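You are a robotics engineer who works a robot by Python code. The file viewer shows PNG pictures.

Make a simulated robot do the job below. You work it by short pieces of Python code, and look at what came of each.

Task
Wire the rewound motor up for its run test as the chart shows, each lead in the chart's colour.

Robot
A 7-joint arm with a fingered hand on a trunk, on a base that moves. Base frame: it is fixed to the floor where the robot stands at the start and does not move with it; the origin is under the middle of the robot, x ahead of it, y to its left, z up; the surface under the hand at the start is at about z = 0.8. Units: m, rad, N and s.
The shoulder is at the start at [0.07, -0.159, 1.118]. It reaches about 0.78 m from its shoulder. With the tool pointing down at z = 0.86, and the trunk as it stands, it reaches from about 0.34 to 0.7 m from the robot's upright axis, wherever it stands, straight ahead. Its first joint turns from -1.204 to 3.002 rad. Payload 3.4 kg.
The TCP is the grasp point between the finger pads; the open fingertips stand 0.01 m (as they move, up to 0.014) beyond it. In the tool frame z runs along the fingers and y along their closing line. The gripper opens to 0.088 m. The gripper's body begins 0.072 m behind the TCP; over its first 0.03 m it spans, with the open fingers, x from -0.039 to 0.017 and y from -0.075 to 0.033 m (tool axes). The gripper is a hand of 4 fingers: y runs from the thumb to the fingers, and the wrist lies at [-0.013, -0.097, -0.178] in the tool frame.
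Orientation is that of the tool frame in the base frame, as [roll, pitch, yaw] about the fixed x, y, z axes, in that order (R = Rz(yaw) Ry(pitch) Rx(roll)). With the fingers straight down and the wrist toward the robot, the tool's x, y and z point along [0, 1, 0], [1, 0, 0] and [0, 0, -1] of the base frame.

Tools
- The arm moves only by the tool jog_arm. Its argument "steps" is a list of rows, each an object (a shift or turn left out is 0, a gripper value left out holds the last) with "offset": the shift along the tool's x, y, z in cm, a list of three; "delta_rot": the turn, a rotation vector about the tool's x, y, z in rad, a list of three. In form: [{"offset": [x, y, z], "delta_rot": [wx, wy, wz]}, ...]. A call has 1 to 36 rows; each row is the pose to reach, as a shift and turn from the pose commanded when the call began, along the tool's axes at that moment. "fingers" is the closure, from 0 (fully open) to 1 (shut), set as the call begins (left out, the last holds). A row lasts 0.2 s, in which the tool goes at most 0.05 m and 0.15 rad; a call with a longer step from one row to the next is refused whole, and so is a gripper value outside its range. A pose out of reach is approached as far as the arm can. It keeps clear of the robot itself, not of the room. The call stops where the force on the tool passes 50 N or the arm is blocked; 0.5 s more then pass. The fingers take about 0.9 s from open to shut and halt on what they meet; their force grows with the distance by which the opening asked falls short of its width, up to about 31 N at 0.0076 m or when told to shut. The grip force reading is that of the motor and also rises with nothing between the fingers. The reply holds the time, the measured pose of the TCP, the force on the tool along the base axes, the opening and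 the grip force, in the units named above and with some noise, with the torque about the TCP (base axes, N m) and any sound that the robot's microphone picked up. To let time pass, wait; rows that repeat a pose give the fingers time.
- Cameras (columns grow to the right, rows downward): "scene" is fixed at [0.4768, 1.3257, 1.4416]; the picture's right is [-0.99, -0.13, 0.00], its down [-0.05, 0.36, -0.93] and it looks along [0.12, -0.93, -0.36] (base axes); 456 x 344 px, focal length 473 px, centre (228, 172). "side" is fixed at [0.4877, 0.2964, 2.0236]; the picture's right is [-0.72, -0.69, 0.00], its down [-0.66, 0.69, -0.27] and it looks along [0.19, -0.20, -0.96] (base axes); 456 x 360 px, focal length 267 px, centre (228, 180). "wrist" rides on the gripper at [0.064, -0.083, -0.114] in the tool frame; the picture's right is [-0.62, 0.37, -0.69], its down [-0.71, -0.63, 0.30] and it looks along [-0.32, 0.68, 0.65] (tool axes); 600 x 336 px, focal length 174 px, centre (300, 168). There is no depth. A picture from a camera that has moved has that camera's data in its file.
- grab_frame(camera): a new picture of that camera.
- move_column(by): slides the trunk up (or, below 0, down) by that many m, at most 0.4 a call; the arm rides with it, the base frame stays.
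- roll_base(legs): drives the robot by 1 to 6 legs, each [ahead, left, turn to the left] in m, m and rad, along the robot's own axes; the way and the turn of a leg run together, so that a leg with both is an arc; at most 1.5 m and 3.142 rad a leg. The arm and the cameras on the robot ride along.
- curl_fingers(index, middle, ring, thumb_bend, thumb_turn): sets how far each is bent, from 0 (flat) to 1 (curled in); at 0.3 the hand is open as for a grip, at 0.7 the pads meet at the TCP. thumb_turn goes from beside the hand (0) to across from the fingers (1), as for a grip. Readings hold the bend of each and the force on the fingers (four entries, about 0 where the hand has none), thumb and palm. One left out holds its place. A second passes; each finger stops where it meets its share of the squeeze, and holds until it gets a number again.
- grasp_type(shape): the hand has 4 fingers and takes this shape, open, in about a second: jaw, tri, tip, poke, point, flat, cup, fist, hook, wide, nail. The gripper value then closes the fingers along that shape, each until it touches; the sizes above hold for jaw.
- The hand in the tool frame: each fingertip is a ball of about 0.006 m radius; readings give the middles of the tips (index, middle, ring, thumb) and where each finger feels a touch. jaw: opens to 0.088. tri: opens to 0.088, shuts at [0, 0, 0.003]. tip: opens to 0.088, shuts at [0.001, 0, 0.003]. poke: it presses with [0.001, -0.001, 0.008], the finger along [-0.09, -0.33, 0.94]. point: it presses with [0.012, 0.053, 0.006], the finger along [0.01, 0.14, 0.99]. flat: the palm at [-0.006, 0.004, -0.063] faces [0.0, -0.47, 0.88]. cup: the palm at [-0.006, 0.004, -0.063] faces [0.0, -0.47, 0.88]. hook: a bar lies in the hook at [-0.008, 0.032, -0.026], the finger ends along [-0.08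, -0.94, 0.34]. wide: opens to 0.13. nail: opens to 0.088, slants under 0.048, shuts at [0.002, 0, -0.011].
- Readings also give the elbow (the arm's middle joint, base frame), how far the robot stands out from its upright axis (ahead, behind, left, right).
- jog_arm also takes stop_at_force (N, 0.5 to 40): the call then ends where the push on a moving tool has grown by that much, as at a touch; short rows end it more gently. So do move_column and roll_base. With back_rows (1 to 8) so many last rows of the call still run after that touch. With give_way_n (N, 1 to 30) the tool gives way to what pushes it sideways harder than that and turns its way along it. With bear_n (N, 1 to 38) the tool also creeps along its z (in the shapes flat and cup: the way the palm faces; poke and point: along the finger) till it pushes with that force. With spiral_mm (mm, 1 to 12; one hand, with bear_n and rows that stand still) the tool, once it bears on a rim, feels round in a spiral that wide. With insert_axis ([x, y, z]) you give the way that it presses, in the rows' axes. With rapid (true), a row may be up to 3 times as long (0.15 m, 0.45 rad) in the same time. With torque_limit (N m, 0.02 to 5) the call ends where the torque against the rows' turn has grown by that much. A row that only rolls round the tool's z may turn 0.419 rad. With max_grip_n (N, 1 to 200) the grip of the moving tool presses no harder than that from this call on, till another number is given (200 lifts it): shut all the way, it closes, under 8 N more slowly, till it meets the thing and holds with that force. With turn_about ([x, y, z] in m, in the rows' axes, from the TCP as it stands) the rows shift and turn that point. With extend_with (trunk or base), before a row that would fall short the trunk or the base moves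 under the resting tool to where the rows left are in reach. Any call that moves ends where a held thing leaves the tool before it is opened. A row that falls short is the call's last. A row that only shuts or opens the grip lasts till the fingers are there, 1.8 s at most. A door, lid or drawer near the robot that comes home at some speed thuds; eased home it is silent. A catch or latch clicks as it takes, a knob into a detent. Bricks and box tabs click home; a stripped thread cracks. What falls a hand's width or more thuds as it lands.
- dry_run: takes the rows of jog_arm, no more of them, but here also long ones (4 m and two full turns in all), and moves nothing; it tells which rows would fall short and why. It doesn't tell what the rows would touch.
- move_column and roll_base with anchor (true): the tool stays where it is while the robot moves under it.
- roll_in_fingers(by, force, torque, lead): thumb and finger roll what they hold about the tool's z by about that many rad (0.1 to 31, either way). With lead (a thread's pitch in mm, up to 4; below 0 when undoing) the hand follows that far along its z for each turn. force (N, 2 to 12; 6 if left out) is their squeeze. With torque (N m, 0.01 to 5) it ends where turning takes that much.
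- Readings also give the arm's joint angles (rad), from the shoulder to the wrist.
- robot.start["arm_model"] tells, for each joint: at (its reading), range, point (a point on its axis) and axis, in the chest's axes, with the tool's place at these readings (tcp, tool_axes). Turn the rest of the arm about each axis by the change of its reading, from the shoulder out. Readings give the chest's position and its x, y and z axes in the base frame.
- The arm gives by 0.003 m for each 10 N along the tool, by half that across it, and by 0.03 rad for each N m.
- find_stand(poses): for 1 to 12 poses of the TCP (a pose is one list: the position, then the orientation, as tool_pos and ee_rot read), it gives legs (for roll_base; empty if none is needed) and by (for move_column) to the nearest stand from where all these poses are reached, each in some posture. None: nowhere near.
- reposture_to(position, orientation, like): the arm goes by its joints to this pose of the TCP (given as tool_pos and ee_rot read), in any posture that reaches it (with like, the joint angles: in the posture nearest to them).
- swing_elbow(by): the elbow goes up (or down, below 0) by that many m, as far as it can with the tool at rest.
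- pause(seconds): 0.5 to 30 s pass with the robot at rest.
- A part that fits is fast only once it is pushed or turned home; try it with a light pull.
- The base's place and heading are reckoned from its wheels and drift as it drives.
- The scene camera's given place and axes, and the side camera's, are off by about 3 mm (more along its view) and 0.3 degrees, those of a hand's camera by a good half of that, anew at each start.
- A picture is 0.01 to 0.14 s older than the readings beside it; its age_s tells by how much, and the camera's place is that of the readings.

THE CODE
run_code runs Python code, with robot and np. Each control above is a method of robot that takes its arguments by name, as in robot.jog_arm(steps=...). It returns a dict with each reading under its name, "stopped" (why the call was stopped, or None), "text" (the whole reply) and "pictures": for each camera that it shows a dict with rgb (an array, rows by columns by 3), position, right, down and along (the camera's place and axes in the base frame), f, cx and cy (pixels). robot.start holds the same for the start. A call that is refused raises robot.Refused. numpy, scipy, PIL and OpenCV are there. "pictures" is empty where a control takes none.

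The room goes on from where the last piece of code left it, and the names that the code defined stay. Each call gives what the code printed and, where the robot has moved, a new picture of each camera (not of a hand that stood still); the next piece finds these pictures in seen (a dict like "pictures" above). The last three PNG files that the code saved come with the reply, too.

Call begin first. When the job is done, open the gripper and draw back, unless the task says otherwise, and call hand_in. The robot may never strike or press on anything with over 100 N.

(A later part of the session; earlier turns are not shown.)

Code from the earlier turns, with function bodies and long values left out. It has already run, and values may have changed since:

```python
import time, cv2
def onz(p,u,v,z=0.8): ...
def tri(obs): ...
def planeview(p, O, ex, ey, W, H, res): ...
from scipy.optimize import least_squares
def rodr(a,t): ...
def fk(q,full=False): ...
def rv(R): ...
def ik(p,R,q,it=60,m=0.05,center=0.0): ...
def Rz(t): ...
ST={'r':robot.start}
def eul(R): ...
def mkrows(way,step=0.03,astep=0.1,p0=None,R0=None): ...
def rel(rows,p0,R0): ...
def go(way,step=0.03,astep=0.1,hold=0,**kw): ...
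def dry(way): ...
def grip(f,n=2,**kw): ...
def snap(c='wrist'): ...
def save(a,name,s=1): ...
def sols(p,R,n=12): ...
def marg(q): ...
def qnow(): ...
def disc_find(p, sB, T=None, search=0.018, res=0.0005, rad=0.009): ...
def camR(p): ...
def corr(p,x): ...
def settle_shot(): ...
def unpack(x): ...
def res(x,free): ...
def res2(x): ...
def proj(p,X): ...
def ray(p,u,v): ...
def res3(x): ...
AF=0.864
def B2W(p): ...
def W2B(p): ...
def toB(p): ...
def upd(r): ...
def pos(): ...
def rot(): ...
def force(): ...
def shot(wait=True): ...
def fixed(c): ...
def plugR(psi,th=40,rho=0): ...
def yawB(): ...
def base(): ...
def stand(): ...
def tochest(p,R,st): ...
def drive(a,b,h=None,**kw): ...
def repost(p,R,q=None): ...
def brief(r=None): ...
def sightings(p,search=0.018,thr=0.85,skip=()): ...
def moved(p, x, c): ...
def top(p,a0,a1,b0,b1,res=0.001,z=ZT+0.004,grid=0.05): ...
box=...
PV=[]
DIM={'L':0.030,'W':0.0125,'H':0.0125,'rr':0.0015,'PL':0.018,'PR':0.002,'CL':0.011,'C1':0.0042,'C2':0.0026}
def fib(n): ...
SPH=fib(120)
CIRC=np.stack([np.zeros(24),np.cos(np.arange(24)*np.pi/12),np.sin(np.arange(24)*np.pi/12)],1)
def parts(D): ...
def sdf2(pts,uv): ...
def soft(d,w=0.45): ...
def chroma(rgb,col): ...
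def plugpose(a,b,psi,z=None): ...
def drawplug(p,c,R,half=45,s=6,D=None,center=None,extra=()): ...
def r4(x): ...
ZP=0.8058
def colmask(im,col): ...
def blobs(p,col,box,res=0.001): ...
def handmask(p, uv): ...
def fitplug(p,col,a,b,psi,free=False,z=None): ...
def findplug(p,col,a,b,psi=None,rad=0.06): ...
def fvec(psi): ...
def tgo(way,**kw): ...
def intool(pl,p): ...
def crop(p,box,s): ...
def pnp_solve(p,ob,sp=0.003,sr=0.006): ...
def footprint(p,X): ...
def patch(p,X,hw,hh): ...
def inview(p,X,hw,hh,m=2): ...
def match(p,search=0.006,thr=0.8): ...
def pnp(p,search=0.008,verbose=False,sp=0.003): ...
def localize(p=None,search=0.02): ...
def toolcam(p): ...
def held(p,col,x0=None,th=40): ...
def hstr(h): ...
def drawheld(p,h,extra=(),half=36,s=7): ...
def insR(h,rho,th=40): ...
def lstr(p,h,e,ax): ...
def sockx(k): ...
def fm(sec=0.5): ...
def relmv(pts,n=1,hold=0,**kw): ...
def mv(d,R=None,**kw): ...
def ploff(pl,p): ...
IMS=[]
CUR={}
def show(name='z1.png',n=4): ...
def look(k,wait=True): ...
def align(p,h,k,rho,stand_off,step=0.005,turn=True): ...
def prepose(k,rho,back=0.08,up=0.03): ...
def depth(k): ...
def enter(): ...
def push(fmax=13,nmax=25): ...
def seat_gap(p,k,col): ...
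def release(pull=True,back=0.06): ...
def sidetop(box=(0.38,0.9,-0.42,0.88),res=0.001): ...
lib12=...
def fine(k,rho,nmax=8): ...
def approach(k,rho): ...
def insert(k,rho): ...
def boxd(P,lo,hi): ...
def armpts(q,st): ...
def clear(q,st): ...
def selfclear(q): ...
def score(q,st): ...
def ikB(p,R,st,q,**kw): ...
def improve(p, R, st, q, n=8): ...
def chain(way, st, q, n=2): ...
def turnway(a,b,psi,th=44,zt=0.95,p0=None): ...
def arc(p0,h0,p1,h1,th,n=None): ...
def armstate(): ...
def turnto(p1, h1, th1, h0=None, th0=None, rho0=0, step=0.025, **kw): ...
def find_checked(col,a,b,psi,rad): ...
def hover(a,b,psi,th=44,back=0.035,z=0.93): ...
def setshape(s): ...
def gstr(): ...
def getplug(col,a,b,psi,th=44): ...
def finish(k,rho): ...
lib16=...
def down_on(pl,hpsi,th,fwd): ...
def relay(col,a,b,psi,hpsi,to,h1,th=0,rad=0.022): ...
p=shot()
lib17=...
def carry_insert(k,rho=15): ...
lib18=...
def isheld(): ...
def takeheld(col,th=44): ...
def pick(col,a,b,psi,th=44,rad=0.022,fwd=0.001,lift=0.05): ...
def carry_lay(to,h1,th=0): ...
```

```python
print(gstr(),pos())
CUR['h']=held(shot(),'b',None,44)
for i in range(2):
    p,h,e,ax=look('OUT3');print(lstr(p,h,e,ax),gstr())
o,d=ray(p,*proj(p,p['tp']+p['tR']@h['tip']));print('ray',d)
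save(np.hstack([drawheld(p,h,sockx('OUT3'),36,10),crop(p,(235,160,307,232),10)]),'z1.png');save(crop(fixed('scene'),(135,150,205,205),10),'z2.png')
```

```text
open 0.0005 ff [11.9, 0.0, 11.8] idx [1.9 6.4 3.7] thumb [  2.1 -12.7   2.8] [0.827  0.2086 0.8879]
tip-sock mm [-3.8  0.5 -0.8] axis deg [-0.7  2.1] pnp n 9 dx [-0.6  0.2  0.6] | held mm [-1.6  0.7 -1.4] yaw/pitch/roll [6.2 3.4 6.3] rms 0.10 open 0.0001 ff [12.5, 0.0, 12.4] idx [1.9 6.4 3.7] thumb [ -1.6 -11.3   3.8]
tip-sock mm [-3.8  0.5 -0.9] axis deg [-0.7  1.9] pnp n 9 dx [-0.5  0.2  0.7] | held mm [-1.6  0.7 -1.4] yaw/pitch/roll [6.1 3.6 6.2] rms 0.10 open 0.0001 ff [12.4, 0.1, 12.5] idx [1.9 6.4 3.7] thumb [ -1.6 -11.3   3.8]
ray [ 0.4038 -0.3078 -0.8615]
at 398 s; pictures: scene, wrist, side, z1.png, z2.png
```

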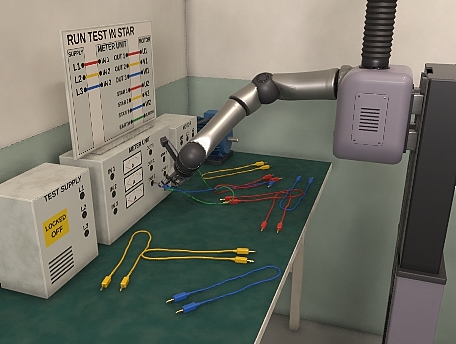

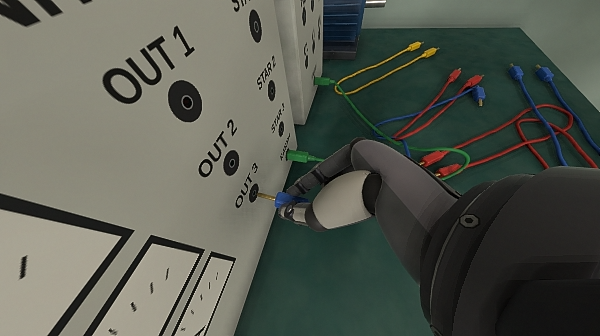

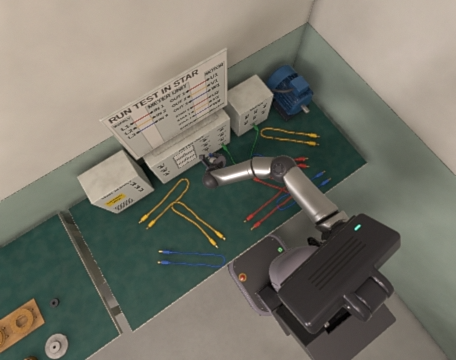

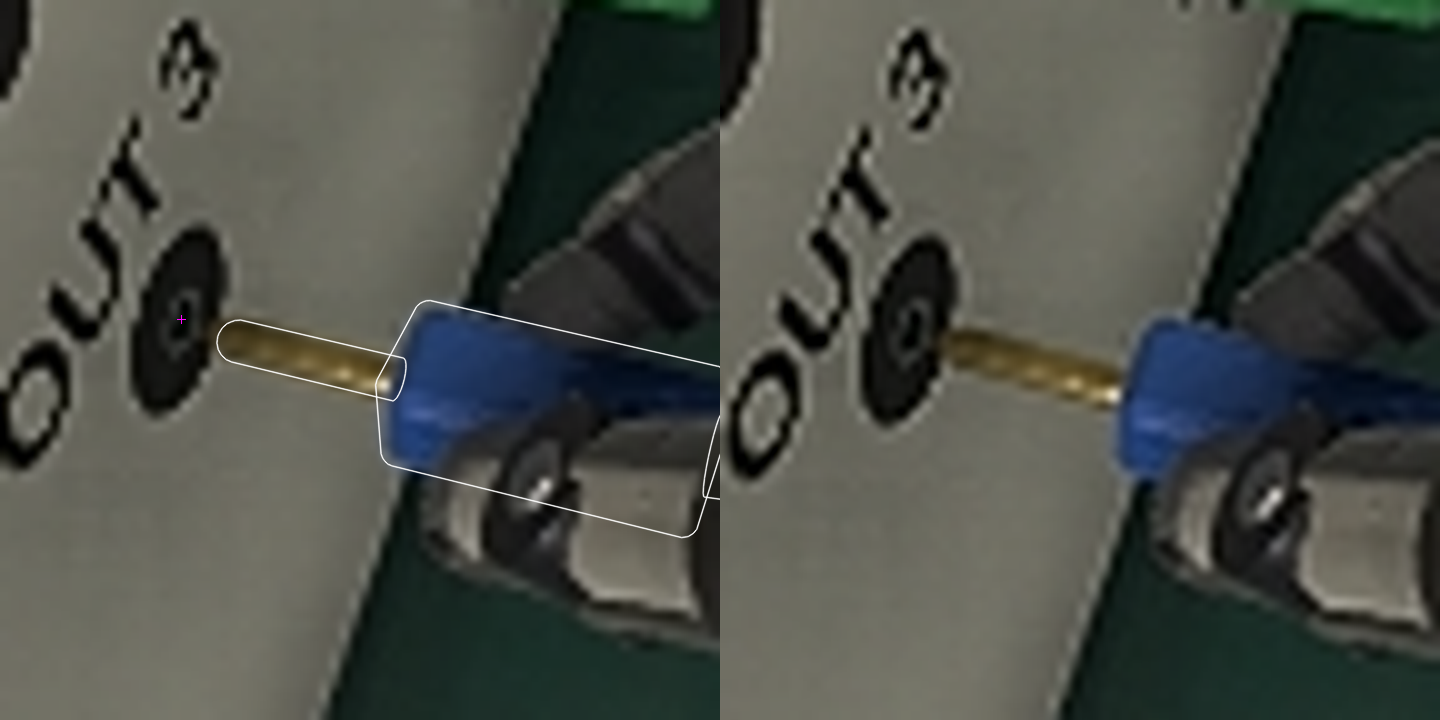

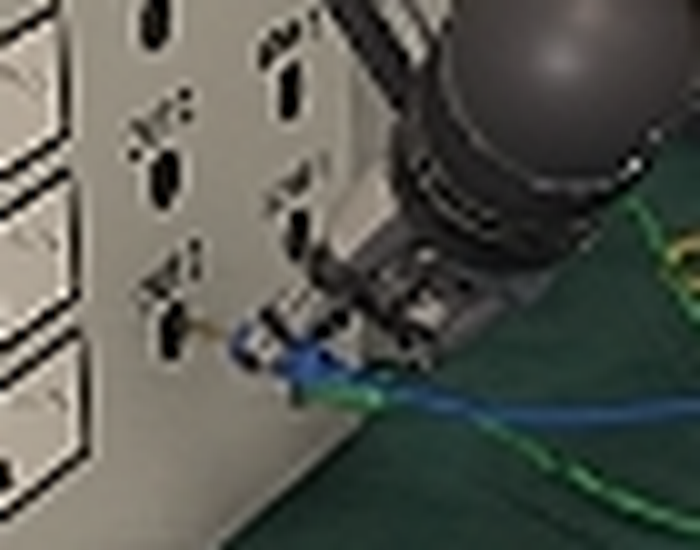

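```python
lib19=r'''
from scipy.ndimage import gaussian_filter, map_coordinates
def parts(D):
    h=np.array([D['L'],D['W'],D['H']])/2-D['rr']
    body=np.sign(SPH)*h+SPH*D['rr']
    e=D['L']/2+D['PL'];tr=D.get('TR',0.0012)
    pin=np.vstack([CIRC*D['PR']+[D['L']/2,0,0],CIRC*D['PR']+[e-D.get('TL',0.003),0,0],SPH[SPH[:,0]>0]*tr+[e-tr,0,0],[[e,0,0]]])
    cone=np.vstack([CIRC*D['C1']+[-D['L']/2,0,0],CIRC*D['C2']+[-D['L']/2-D['CL'],0,0]])
    return body,pin,cone
def nconv(I,w,s):
    d=gaussian_filter(w,s)+1e-3*gaussian_filter(w,3*s)+1e-9
    return np.stack([(gaussian_filter(I[...,i]*w,s)+1e-3*gaussian_filter(I[...,i]*w,3*s))/d for i in range(3)],-1)
CM=np.array([[0.33,0.34,0.33],[0.9,0,-0.9],[-0.5,1.0,-0.5]])
def edgeterms(p,c,R,Ps,bad=None):
    # local fore- and background colours round the outline; returns pixels, coverage seen and weights
    allp=proj(p,c+np.vstack(Ps)@R.T);lo=np.maximum(np.floor(allp.min(0)).astype(int)-7,0);hi=np.minimum(np.ceil(allp.max(0)).astype(int)+7,[600,336])
    U,V=np.meshgrid(np.arange(lo[0],hi[0]),np.arange(lo[1],hi[1]));uv=np.stack([U,V],-1)
    I=p['rgb'][lo[1]:hi[1],lo[0]:hi[0]].astype(float)@CM.T
    bd,pn,cn=[sdf2(proj(p,c+P@R.T),uv)[0] for P in Ps]
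    ok=np.ones(U.shape) if bad is None else 1.0-bad(U,V)
    out=[];B=nconv(I,ok*(np.minimum(np.minimum(bd,pn),cn)>1.3),1.3)
    for k,(d,inside,use) in enumerate(((bd,(bd<-1.0)&(pn>0.5),(pn>1.0)&(cn>1.2)),(pn,(pn<-0.6)&(bd>1.0),bd>1.3))):
        F=nconv(I,ok*inside,1.3);m=(np.abs(d)<1.6)&use&(ok>0)
        D=(F-B)[m];n2=(D*D).sum(1);al=((I-B)[m]*D).sum(1)/np.maximum(n2,1)
        out.append((uv[m],np.clip(al,-0.1,1.1),np.sqrt(n2/(n2+20**2))))
    return out
def edgeres(p,c,R,Ps,T):
    return np.concatenate([(soft(sdf2(proj(p,c+P@R.T),uv)[0],0.45)-al)*w for P,(uv,al,w) in zip(Ps,T)])
'''
open('lib19.py','w').write(lib19);exec(lib19)
keys=['L','W','H','PL','PR','TL','rr']
D=dict(DIM);D.update(TL=0.003,TR=0.001)
cases=[(PV[0],0.6327,0.1053,40.7),(PV[0],0.661,0.074,38),(PV[1],0.661,0.074,38),(PV[2],0.6338,0.1057,40.6),(PV[2],0.661,0.074,38),(PV[1],0.6327,0.1053,40.7)]
xs=[]
for p_,a,b,ps in cases:
    q=fitplug(p_,'r',a,b,ps);xs+=[q['c'][0],q['c'][1],np.radians(q['psi'])]
x=np.r_[[D[k] for k in keys],xs]
def cp(x,i): return np.array([x[7+3*i],x[8+3*i],ZP]),Rz(x[9+3*i])
for it in range(6):
    D.update(zip(keys,x[:7]));Ps=parts(D);Ts=[edgeterms(cs[0],*cp(x,i),Ps) for i,cs in enumerate(cases)]
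    def f(y):
        DD=dict(D);DD.update(zip(keys,y[:7]));Ps=parts(DD)
        return np.concatenate([edgeres(cs[0],*cp(y,i),Ps,Ts[i]) for i,cs in enumerate(cases)]+[[(y[1]-y[2])/0.0002,(y[6]-0.0015)/0.0005,(y[5]-0.003)/0.001]])
    s=least_squares(f,x,x_scale=[0.001]*7+[0.001,0.001,0.03]*len(cases),max_nfev=4,loss='soft_l1',f_scale=0.3);x=s.x;print((x[:7]*1000).round(2),np.sqrt(np.mean(s.fun**2)).round(3))
D.update(zip(keys,x[:7]));Dcal=D
save(np.hstack([drawplug(cases[i][0],*cp(x,i),half=38,s=7,D=D,center=cp(x,i)[0]+cp(x,i)[1][:,0]*0.007) for i in (0,2,3)]),'z1.png')
```

```text
[29.96 11.97 12.22 18.39  1.75  3.15  2.03] 0.127
[30.07 12.05 12.17 18.47  1.73  3.03  2.29] 0.128
[30.07 12.09 12.09 18.47  1.73  2.86  2.38] 0.128
[30.03 12.11 12.1  18.45  1.73  2.76  2.43] 0.129
[30.01 12.11 12.1  18.44  1.73  2.69  2.45] 0.129
[30.01 12.11 12.1  18.44  1.73  2.68  2.45] 0.129
at 398 s; pictures: z1.png
```

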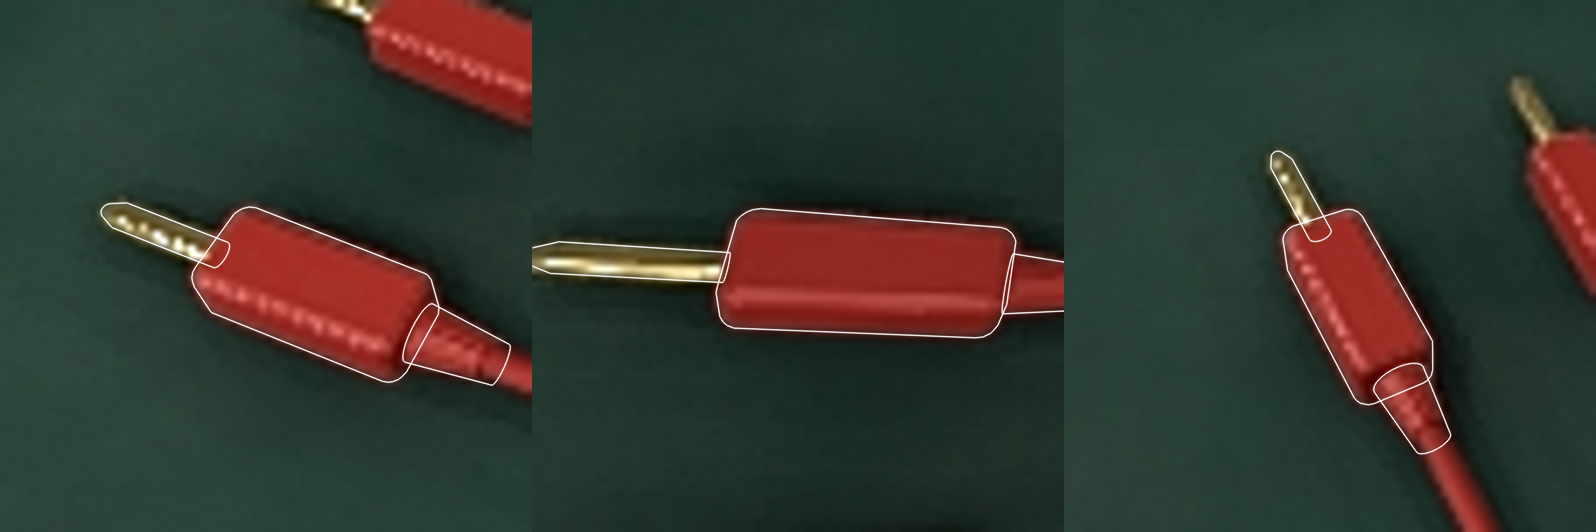

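```python
lib20=r'''
DIM.update({'L':0.030,'W':0.0121,'H':0.0121,'PL':0.01845,'PR':0.00185,'TL':0.0027,'TR':0.001,'rr':0.0024});PARTS=parts(DIM);ZP=0.806
if 'held0' not in globals(): held0=held
def held(p,col,x0=None,th=40):
    q=toolcam(p);R0=plugR(0,th,0).T
    c0=np.array([0.001,-0.001,0.0025])+R0@[-0.001,0,-0.002]
    def pose(x): return c0+R0@x[:3],R0@Rz(x[3])@rodr([0,1.,0],x[4])@rodr([1.,0,0],x[5])
    h=held0(p,col,x0,th);x=h['x'].copy()
    ch=chroma(p['rgb'],col);uvc=proj(q,h['c']+h['R']@[0.008,0,0.004]).round().astype(int);fg=np.median(ch[uvc[1]-1:uvc[1]+2,uvc[0]-1:uvc[0]+2])
    U,V=np.meshgrid(np.arange(600),np.arange(336));a=p['rgb'].astype(float);sat=(a.max(2)-a.min(2))/(a.max(2)+8)
    bd=np.full(U.shape,99.);sl=np.s_[170:230,250:320];bd[sl]=sdf2(proj(q,h['c']+PARTS[0]@h['R'].T),np.stack([U[sl],V[sl]],-1))[0]
    grey=(sat<0.33)&(U>277)&(V>196+np.maximum(0,283-U)*0.8)&(V>proj(q,h['c'])[1]-3+(U-290)*0.1)
    bad=(cv2.dilate(grey.astype(np.uint8),np.ones((3,3),np.uint8))>0)|(U>301)
    sig=np.array([0.008,0.0006,0.002,0.09,0.3,0.2])*3
    xm=np.array([0,0.0006,0,0.03,0,0])
    for it in range(5):
        T=edgeterms(q,*pose(x),PARTS,lambda U,V:bad[V,U])
        s=least_squares(lambda y:np.r_[edgeres(q,*pose(y),PARTS[:2],T),(y-xm)/sig],x,x_scale=[0.001]*3+[0.03]*3,max_nfev=4,loss='soft_l1',f_scale=0.3);x=s.x
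    c,R=pose(x)
    return dict(c=c,R=R,x=x,tip=c+R[:,0]*(DIM['L']/2+DIM['PL']),rms=np.sqrt(np.mean(s.fun**2)),col=col)
def scenecheck(p,h,k,n=4):
    s=fixed('scene');s['rgb']=np.mean([fixed('scene')['rgb'] for i in range(n)],0).astype(np.uint8)
    return drawplug(s,p['tp']+p['tR']@h['c'],p['tR']@h['R'],18,10,extra=sockx(k))
'''
open('lib20.py','w').write(lib20);exec(lib20)
for i in range(4):
    p,h,e,ax=look('OUT3');print(lstr(p,h,e,ax));IMS.append(drawheld(p,h,sockx('OUT3'),30,6))
    if i<3: relmv([[-0.005,0,0]],3)
IMS.append(scenecheck(p,h,'OUT3'));show(n=5)
```

```text
tip-sock mm [-4.4  1.5  2.7] axis deg [0.4 9.1] pnp n 10 dx [-0.4  0.1  0.7] | held mm [-2.3  0.9 -2. ] yaw/pitch/roll [ 9.  -3.2 -7.8] rms 0.12
tip-sock mm [-10.3   1.1   3.1] axis deg [0.4 9.6] pnp n 10 dx [-1.  -0.7  0.9] | held mm [-2.1  0.9 -2. ] yaw/pitch/roll [ 9.2 -3.6 -4.4] rms 0.11
tip-sock mm [-15.7   1.4   3.1] axis deg [1.1 9.5] pnp n 12 dx [-0.7  0.4  0.4] | held mm [-2.2  0.8 -2. ] yaw/pitch/roll [ 9.8 -3.3 -7. ] rms 0.12
tip-sock mm [-20.1   1.8   4.2] axis deg [ 3.  10.7] pnp n 11 dx [-0.5 -1.  -0.4] | held mm [-2.   0.8 -1.5] yaw/pitch/roll [12.  -4.  -7.5] rms 0.13
at 403 s; pictures: scene, wrist, side, z1.png
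```

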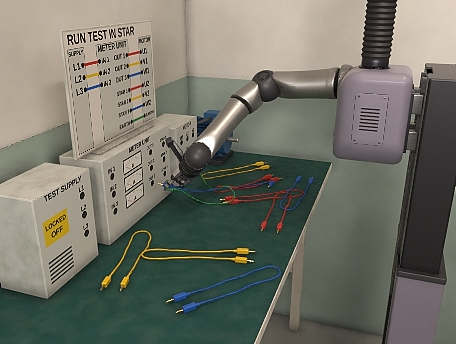

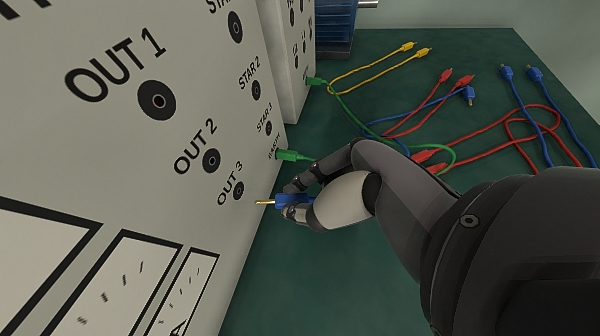

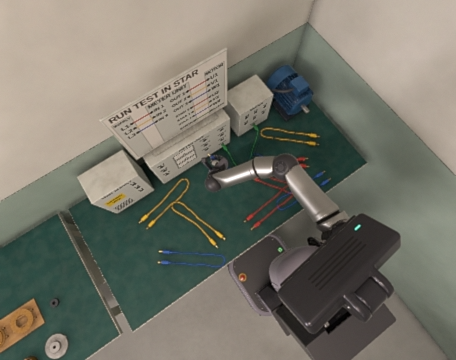

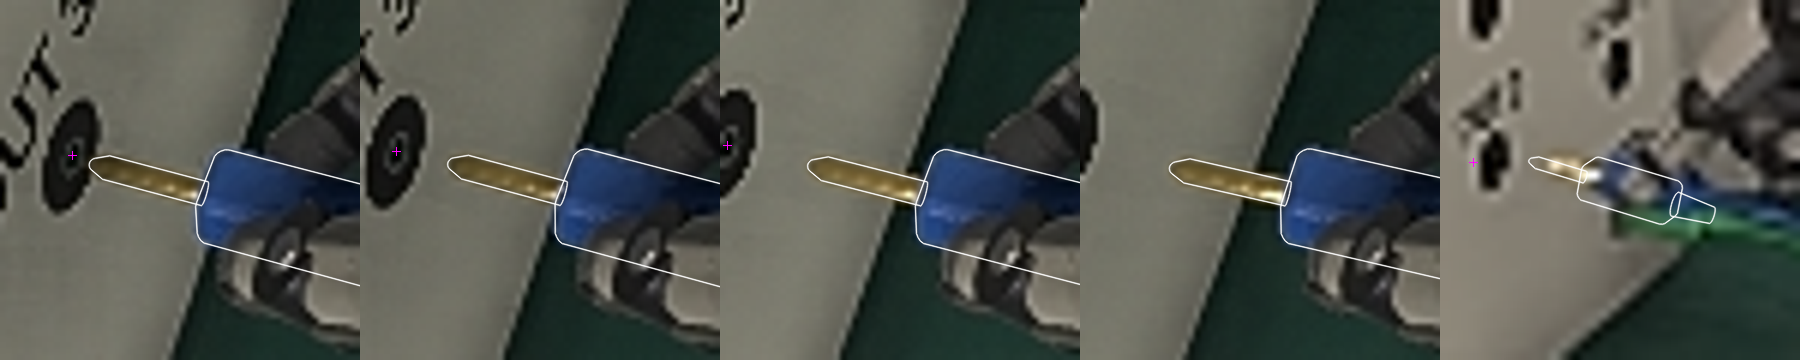

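```python
align(p,h,'OUT3',15,0.008);finish('OUT3',15);ST['h']=0;brief();show()
```

```text
fine -6.6,-0.6,3.5/1,3 -4.0,-8.5,-2.8/-14,-1 -11.1,10.3,1.1/15,0 -4.8,-0.7,-0.6/-0,1 -4.8,-0.6,-0.6/-0,1 | held mm [-2.4  0.8 -1.1] yaw/pitch/roll [13.  -4.  -7.1] rms 0.14 pnp 7 cam a 0.82
enter [ 6.3 -0.1  0.9] [-2.2 -0.2  0.3] 
camera near the panel
push depth/F: 8/4,-0.1,0.4 10/6,1.4,0.2 13/6,1.0,0.8 15/9,0.9,0.9 17/11,0.5,-0.4 20/9,-0.0,0.4
Traceback (most recent call last):
  File "code49", line 2, in <module>
    align(p,h,'OUT3',15,0.008);finish('OUT3',15);ST['h']=0;brief();show()
                               ~~~~~~^^^^^^^^^^^
RuntimeError: not home
at 425 s; pictures: scene, wrist, side, z1.png
```

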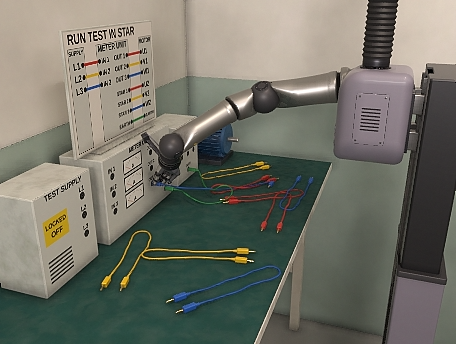

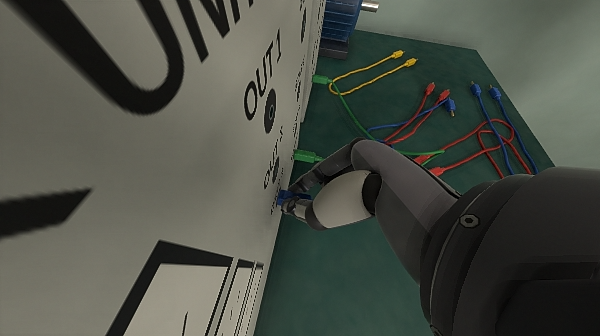

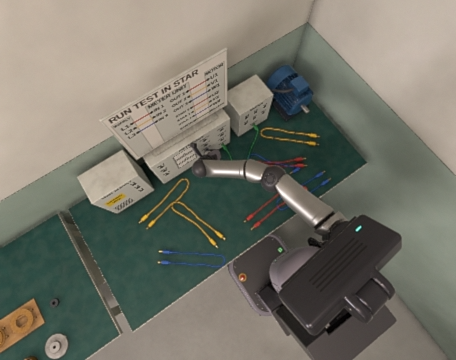

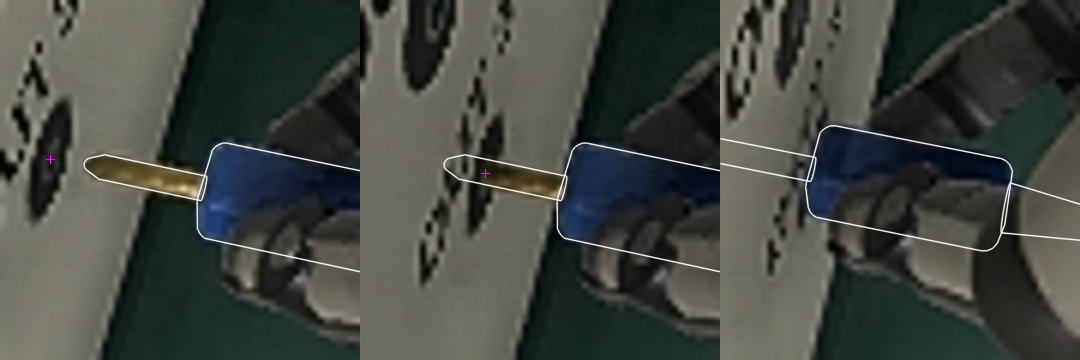

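```python
relmv([[-0.003,0,0]],2)
def pivot(w):
    R=rot();n=max(2,int(np.linalg.norm(w)/0.03));return upd(robot.jog_arm(steps=[{'delta_rot':[float(v) for v in R.T@np.array(w)*i/n]} for i in range(1,n+1)],turn_about=[0.001,-0.001,0.003]))
pivot([0,-0.06,0.15]);F,M=fm();p,d=depth('OUT3');print(F,M,p['position'],gstr())
h=CUR['h'];h['tip']=h['c']+p['tR'].T@[0.03345,0,0]
print(push());release();brief();show()
```

```text
[-4.1933  0.6904 -0.19  ] [-0.0058  0.0294  0.    ] [0.8276 0.263  1.0373] open 0.0000 ff [27.3, 0.0, 28.1] idx [1.  8.6 3.4] thumb [ 0.6 -8.7  2.1]
push depth/F: 19/7,0.2,0.7 20/11,-0.8,-0.3 21/12,0.8,0.9 22/14,-0.4,-0.5
True
released OUT3 pull N 2.9 gap mm -0.0 pnp 6
t 447.8 P [0.7905 0.2007 0.9347] F [-0.6  0.6 -0.5] open 0.0248 gf 0.0 q [1.71 0.22 0.98 1.5  1.07 1.4  0.27] stop None
at 448 s; pictures: scene, wrist, side, z1.png
```

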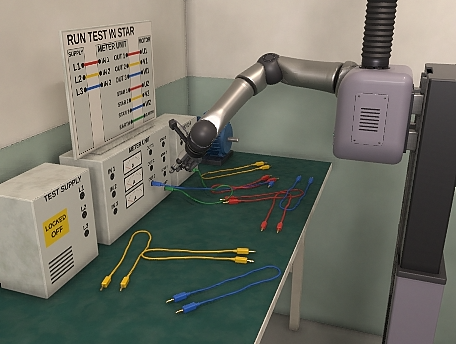

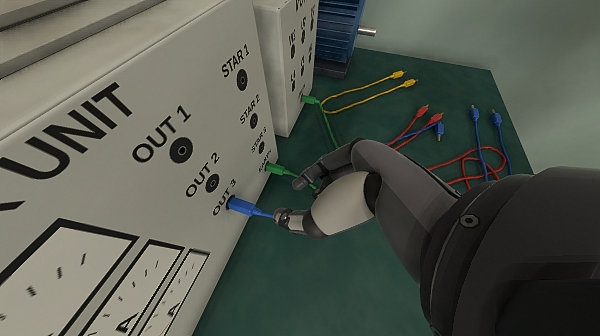

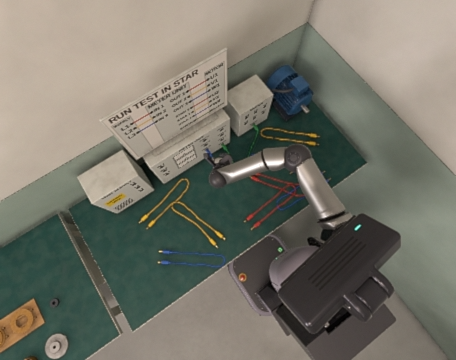

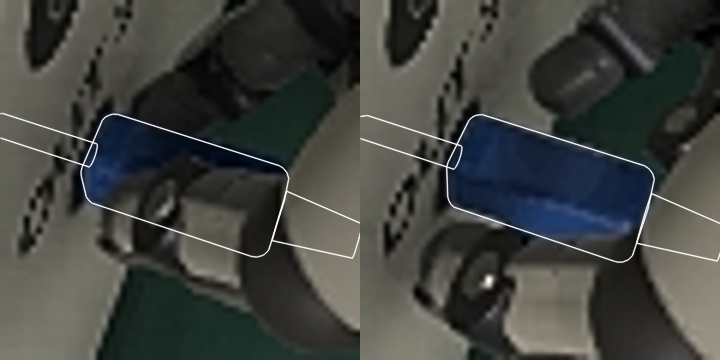

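```python
def pick(col,a,b,psi,th=44,rad=0.022,fwd=0.001,lift=0.05):
    pl=find_checked(col,a,b,psi,rad);down_on(pl,pl['psi'],th,fwd);ST['h']=pl['psi']
    grip(1.0,4,max_grip_n=7);grip(1.0,2,max_grip_n=200);r=relmv([[0,0,0.01],[0,0,lift]],3);takeheld(col,th)
def allplugs(p,box):
    for c in 'rybg':
        bl=blobs(p,c,box)
        if bl: print(c,[tuple(round(float(v),3 if i<2 else 0) for i,v in enumerate(q)) for q in bl])
mv([-0.06,0,0.03]);turnto([0.50,0.0,0.97],0,15);p=shot()
box=(0.40,0.87,-0.34,0.30);allplugs(p,box);save(top(p,*box,res=0.0006),'z1.png')
```

```text
Traceback (most recent call last):
  File "code51", line 9, in <module>
    mv([-0.06,0,0.03]);turnto([0.50,0.0,0.97],0,15);p=shot()
                       ~~~~~~^^^^^^^^^^^^^^^^^^^^^^
RuntimeError: would fall short: row 4 (row 4: joint 4 at its end (1 is at the shoulder); short by 0.076 m and 0.14 rad; the last pose is in reach with the trunk moved by -0.25 m; with extend_with the robot looks for a place from which the rows are in reach)
fingertips at the last pose, as now bent (base frame): [[0.493, -0.121, 0.967], [0.479, -0.095, 1.007], [0.465, -0.09, 1.011], [0.499, -0.083, 0.969]]
at 449 s; pictures: scene, wrist, side
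```

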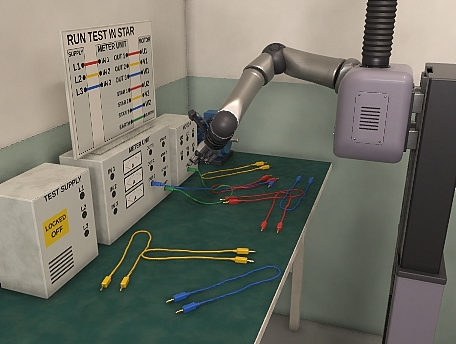

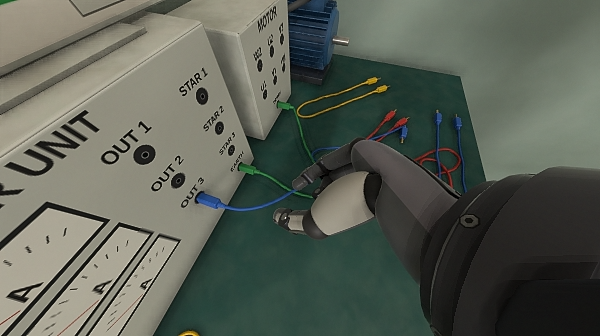

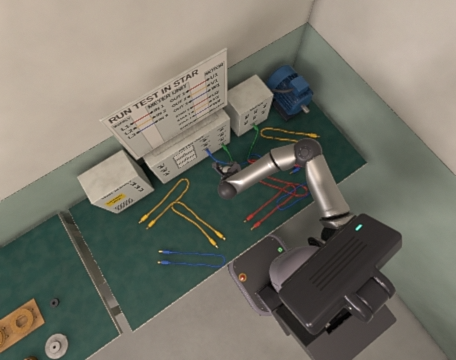

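```python
turnto([0.55,-0.12,0.92],0,5);p=shot();brief()
box=(0.40,0.87,-0.34,0.30);allplugs(p,box);save(top(p,*box,res=0.0006),'z1.png')
```

```text
t 453.0 P [ 0.5504 -0.1179  0.9221] F [0.1 0.3 0. ] open 0.0248 gf 0.1 q [ 2.35  1.49  0.37  2.26  0.84  1.64 -0.69] stop None
r [(0.599, -0.141, -116.0), (0.571, -0.125, -123.0)]
y [(0.661, -0.277, -131.0), (0.629, -0.246, -133.0)]
b [(0.564, -0.098, 90.0)]
at 453 s; pictures: scene, wrist, side, z1.png
```

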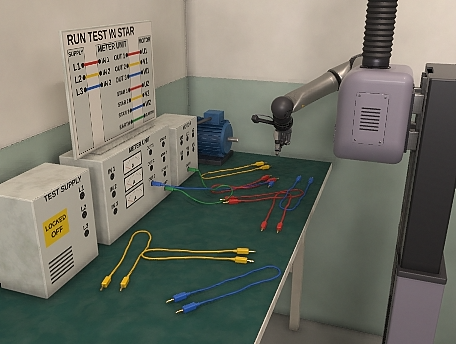

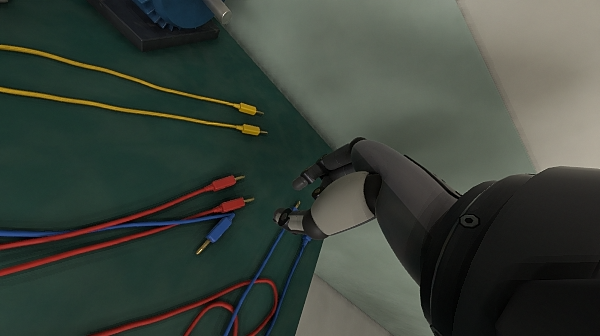

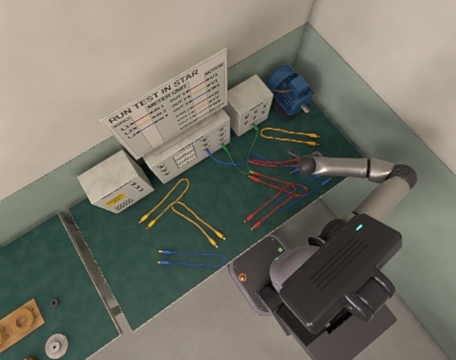

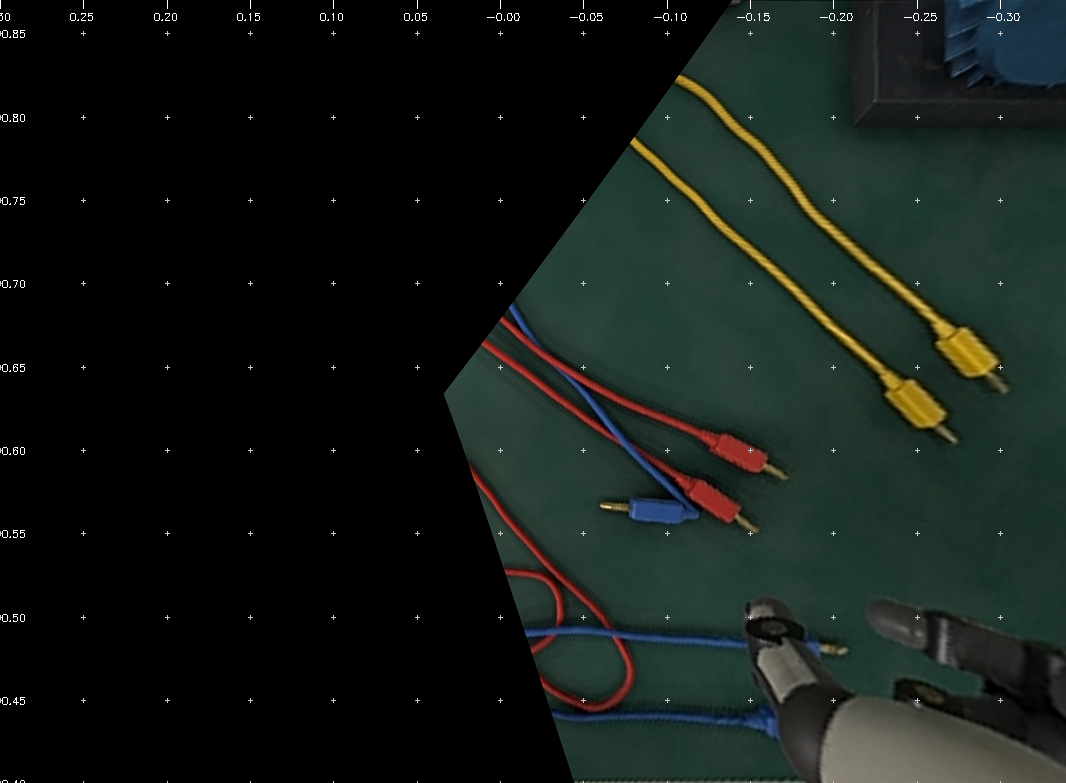

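```python
turnto([0.60,0.06,0.92],0,10);p=shot()
box=(0.50,0.87,-0.2,0.27);allplugs(p,box);save(top(p,*box,res=0.0005),'z1.png')
```

```text
r [(0.718, 0.048, 43.0), (0.64, 0.092, 30.0), (0.599, -0.14, -113.0), (0.571, -0.125, -122.0)]
b [(0.565, -0.105, -111.0)]
g [(0.861, -0.083, -18.0)]
at 456 s; pictures: scene, wrist, side, z1.png
```

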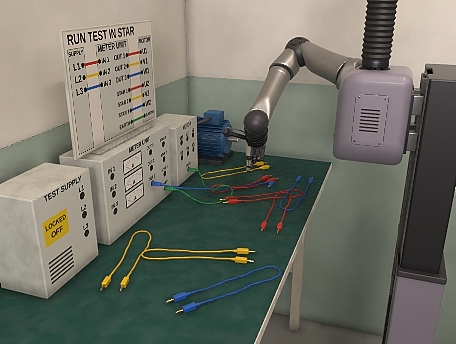

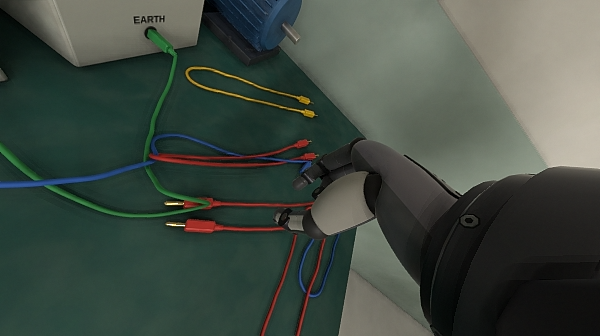

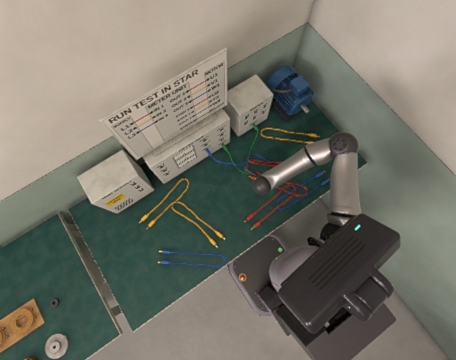

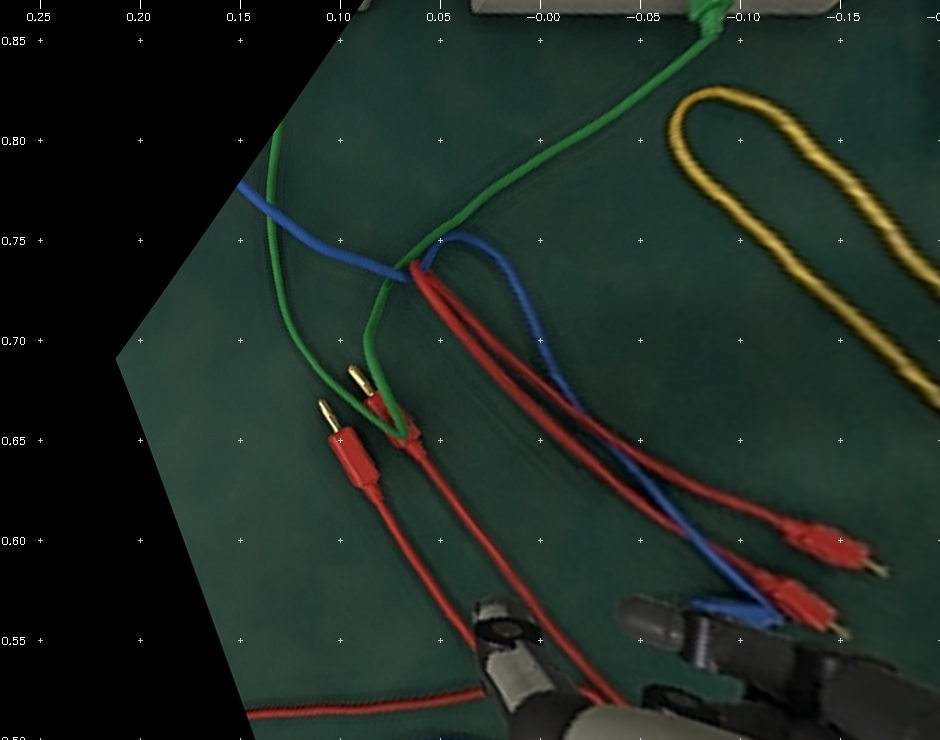

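```python
src=lib16.replace("if abs(ST['r']['opening']-0.024)>0.005: grip(0.7,2)","grip(OPEN[0],2)")
src=src[src.index('def down_on'):]
src=src.replace("def relay(col,a,b,psi,hpsi,to,h1,th=0,rad=0.022):","def relay(col,a,b,psi,hpsi,to,h1,th=0,rad=0.022,fwd=0.0):").replace("down_on(pl,hp,th,0.0)","down_on(pl,hp,th,fwd)")
OPEN=[0.7];exec(src);open('lib21.py','w').write(src)
OPEN[0]=0.76
nx=relay('b',0.564,-0.094,87,87,(0.685,-0.09),30,fwd=0.004);print(nx);OPEN[0]=0.7
setshape('tip');hover(*nx);p=shot();allplugs(p,(0.5,0.8,-0.25,0.05));show()
```

```text
plug b [ 0.5654 -0.0939] 85.4 rms 0.13
down: off mm [ 2.8 -0.5  3.3] dyaw 0.3 F [-0.2  0.2  0.1] clear 0.069 self 0.209 marg 0.46
laid z 0.812 stop True
(0.685, -0.09, 30)
r [(0.598, -0.14, -115.0), (0.57, -0.125, -121.0)]
b [(0.679, -0.089, 105.0)]
at 495 s; pictures: scene, wrist, side, z1.png
```

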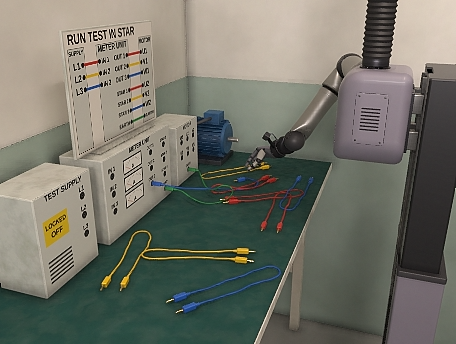

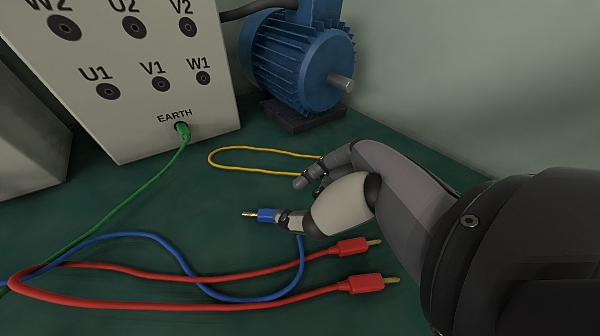

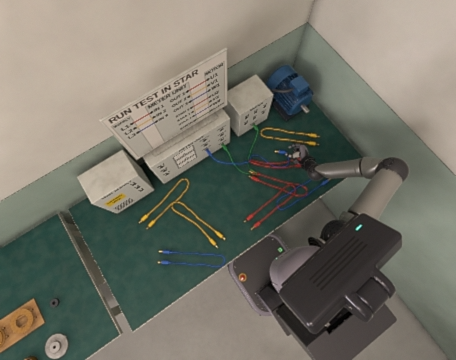

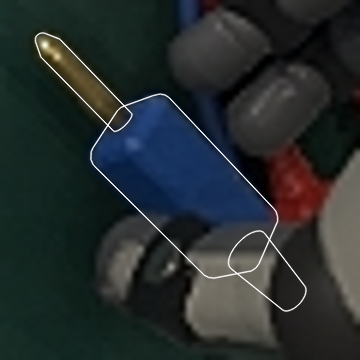

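```python
lib22=r'''
def findplug(p,col,a,b,psi=None,rad=0.06):
    bl=blobs(p,col,(a-rad-0.03,a+rad+0.03,b-rad-0.03,b+rad+0.03))
    bl=[q for q in bl if np.hypot(q[0]-a,q[1]-b)<rad]
    if bl: q=min(bl,key=lambda q:np.hypot(q[0]-a,q[1]-b))
    else: q=(a,b,psi);print('no blob')
    ps=q[2]
    if np.cos(np.radians(ps-psi))<0: ps+=180
    ps=psi+(ps-psi+180)%360-180
    c=[fitplug(p,col,q[0],q[1],ps)]
    if abs(ps-psi)>12: c.append(fitplug(p,col,q[0],q[1],psi))
    return min(c,key=lambda f:f['rms'])
def getplug(col,a,b,psi,th=44,fwd=0.001):
    setshape('tip');hover(a,b,psi,th,back=0.045);pick(col,a,b,psi,th,fwd=fwd)
def pivot(w):
    R=rot();n=max(2,int(np.linalg.norm(w)/0.03));return upd(robot.jog_arm(steps=[{'delta_rot':[float(v) for v in R.T@np.array(w)*i/n]} for i in range(1,n+1)],turn_about=[0.001,-0.001,0.003]))
def finish(k,rho):
    for t in range(3):
        fine(k,rho);d,F=enter()
        if d[0]>0.004 and F[0]>-4.5: break
        relmv([[-0.008,0,0]],4)
    else: show();raise RuntimeError('pin missed the hole')
    p,d=depth(k);over=p['position'][0]+(0.023-d[0])-(AF-0.028)
    if over>0:
        arm=p['position']-p['tp'];w=np.cross(arm,[-1.,0,0]);w=w/np.linalg.norm(w)*min(0.15,over/0.15)
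        print('pivot deg',np.degrees(w).round(1));h=CUR['h'];pivot(w);h['tip']=h['c']+rot().T@[0.03345,0,0]
    if not push(): show();raise RuntimeError('not home')
    release()
'''
open('lib22.py','w').write(lib22);exec(lib22)
getplug('b',0.682,-0.09,45);carry_insert('W1');brief();show()
```

```text
plug b [ 0.6761 -0.0958] 49.3 rms 0.07
down: off mm [0.6 1.1 2.9] dyaw -0.4 F [0.1 0.1 0.6] clear 0.027 self 0.230 marg 0.87
held mm [-2.7  0.1  0.2] yaw/pitch/roll [ 5.8  3.9 -7.4] rms 0.19 open 0.0083 ff [13.9, 0.0, 13.8] idx [1.4 8.  2.6] thumb [ -2.2 -10.1   1.5]
clear 0.110 self 0.198 marg 0.70
localize good 11 of 12 shift mm [ 0.  -0.7  0.5] yaw 0.14
fine -6.0,-0.3,0.4/-0,1 -6.0,-0.4,0.5/-0,1 | held mm [-1.9  0.4  2.1] yaw/pitch/roll [-0.3 -3.3 -1.7] rms 0.11 pnp 8 cam a 0.797
enter [ 4.  -2.6 -0.5] [-2.2  0.5 -0. ] stop
push depth/F: 6/4,0.7,1.1 7/7,-0.1,1.2 10/6,-0.3,0.8 13/7,1.6,0.7 14/8,0.6,-0.4 16/12,1.8,-0.2 16/12,0.8,0.4 19/8,-0.6,-0.9 19/11,1.2,0.6 20/14,0.1,-0.4 20/13,-1.0,-0.3
released W1 pull N 3.0 gap mm -0.2 pnp 6
t 556.2 P [ 0.7895 -0.1231  0.9409] F [ 0.2  0.1 -1. ] open 0.0264 gf 0.1 q [ 2.09  0.86  0.38  1.61  0.9   0.74 -0.05] stop None
at 556 s; pictures: scene, wrist, side, z1.png
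```

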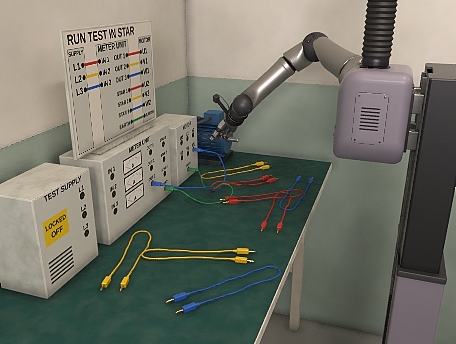

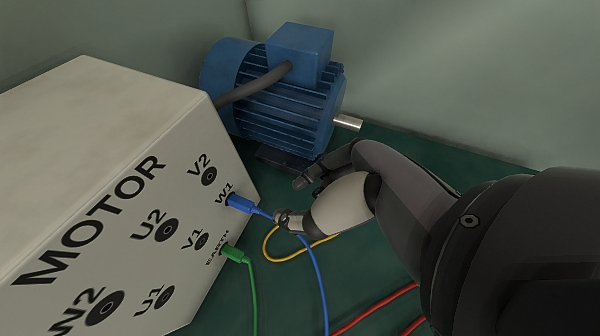

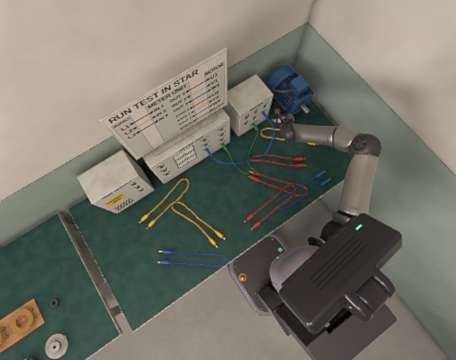

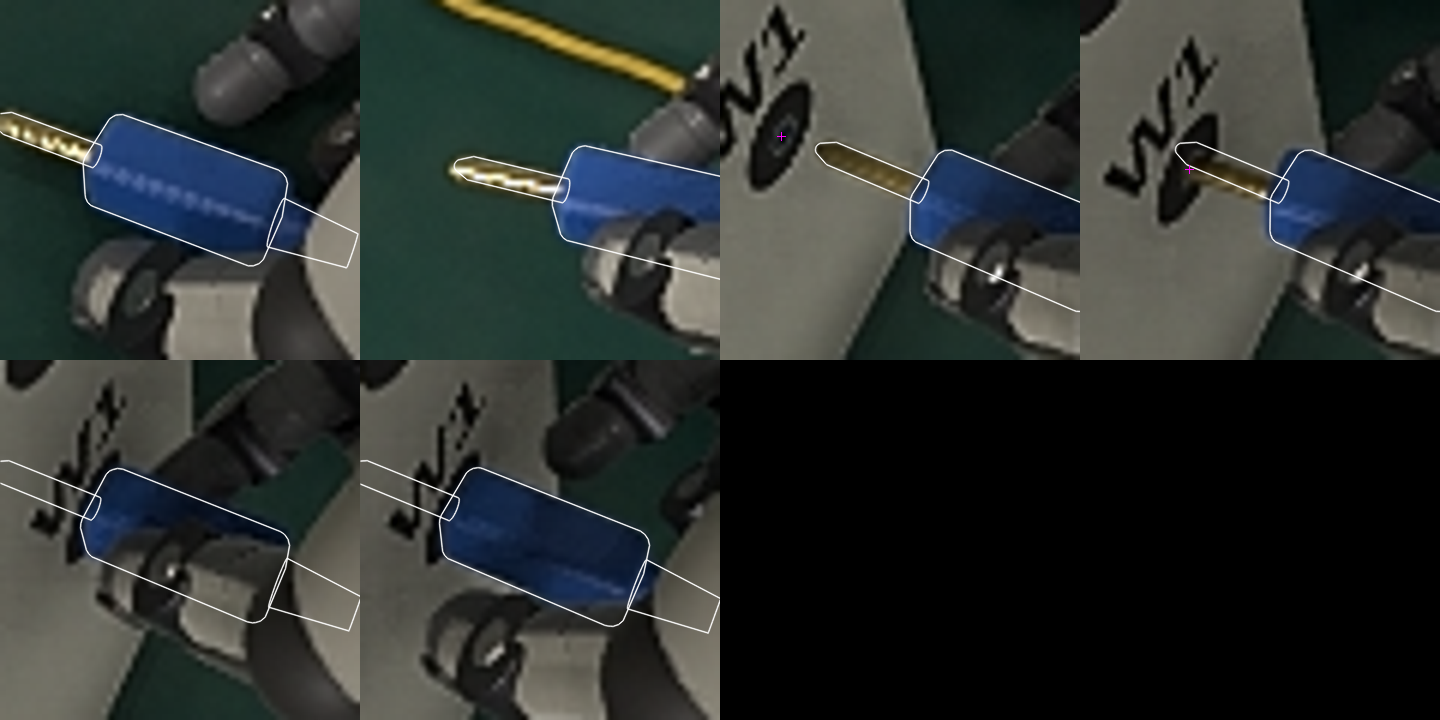

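```python
src=lib12[lib12.index('def fine'):lib12.index('def approach')].replace("e[0]>-0.0065","e[0]>-0.0048").replace("-0.004-e[0]","-0.0035-e[0]")
exec(src);open('lib23.py','w').write(src)
mv([-0.08,0,0.0])
nx=relay('y',0.661,-0.277,228,48,(0.57,-0.27),140);print(nx);brief()
setshape('tip');hover(nx[0],nx[1],-50,back=0.045);p=shot();allplugs(p,(0.45,0.75,-0.38,-0.1));show()
```

```text
plug y [ 0.6593 -0.2797] 224.6 rms 0.1
down: off mm [-0.9  0.4  1.3] dyaw 0.2 F [-0.2  0.1  0.3] clear 0.064 self 0.217 marg 1.11
laid z 0.8096 stop True
(0.57, -0.27, -40)
t 590.7 P [ 0.5688 -0.2705  0.8798] F [-0.6 -1.  -0.6] open 0.0263 gf 0.0 q [ 2.21  1.24 -0.14  1.04  0.13 -1.04 -2.09] stop None
Traceback (most recent call last):
  File "code56", line 6, in <module>
    setshape('tip');hover(nx[0],nx[1],-50,back=0.045);p=shot();allplugs(p,(0.45,0.75,-0.38,-0.1));show()
                    ~~~~~^^^^^^^^^^^^^^^^^^^^^^^^^^^^
RuntimeError: would fall short: row 15 (row 15: joint 2, 5 at its end (1 is at the shoulder); short by 0.004 m and 5.969 rad; another posture of the arm reaches the last pose; with extend_with the robot looks for a place from which the rows are in reach)
fingertips at the last pose, as now bent (base frame): [[0.476, -0.352, 0.928], [0.479, -0.311, 0.954], [0.475, -0.297, 0.949], [0.511, -0.333, 0.928]]
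at 594 s; pictures: scene, wrist, side
```

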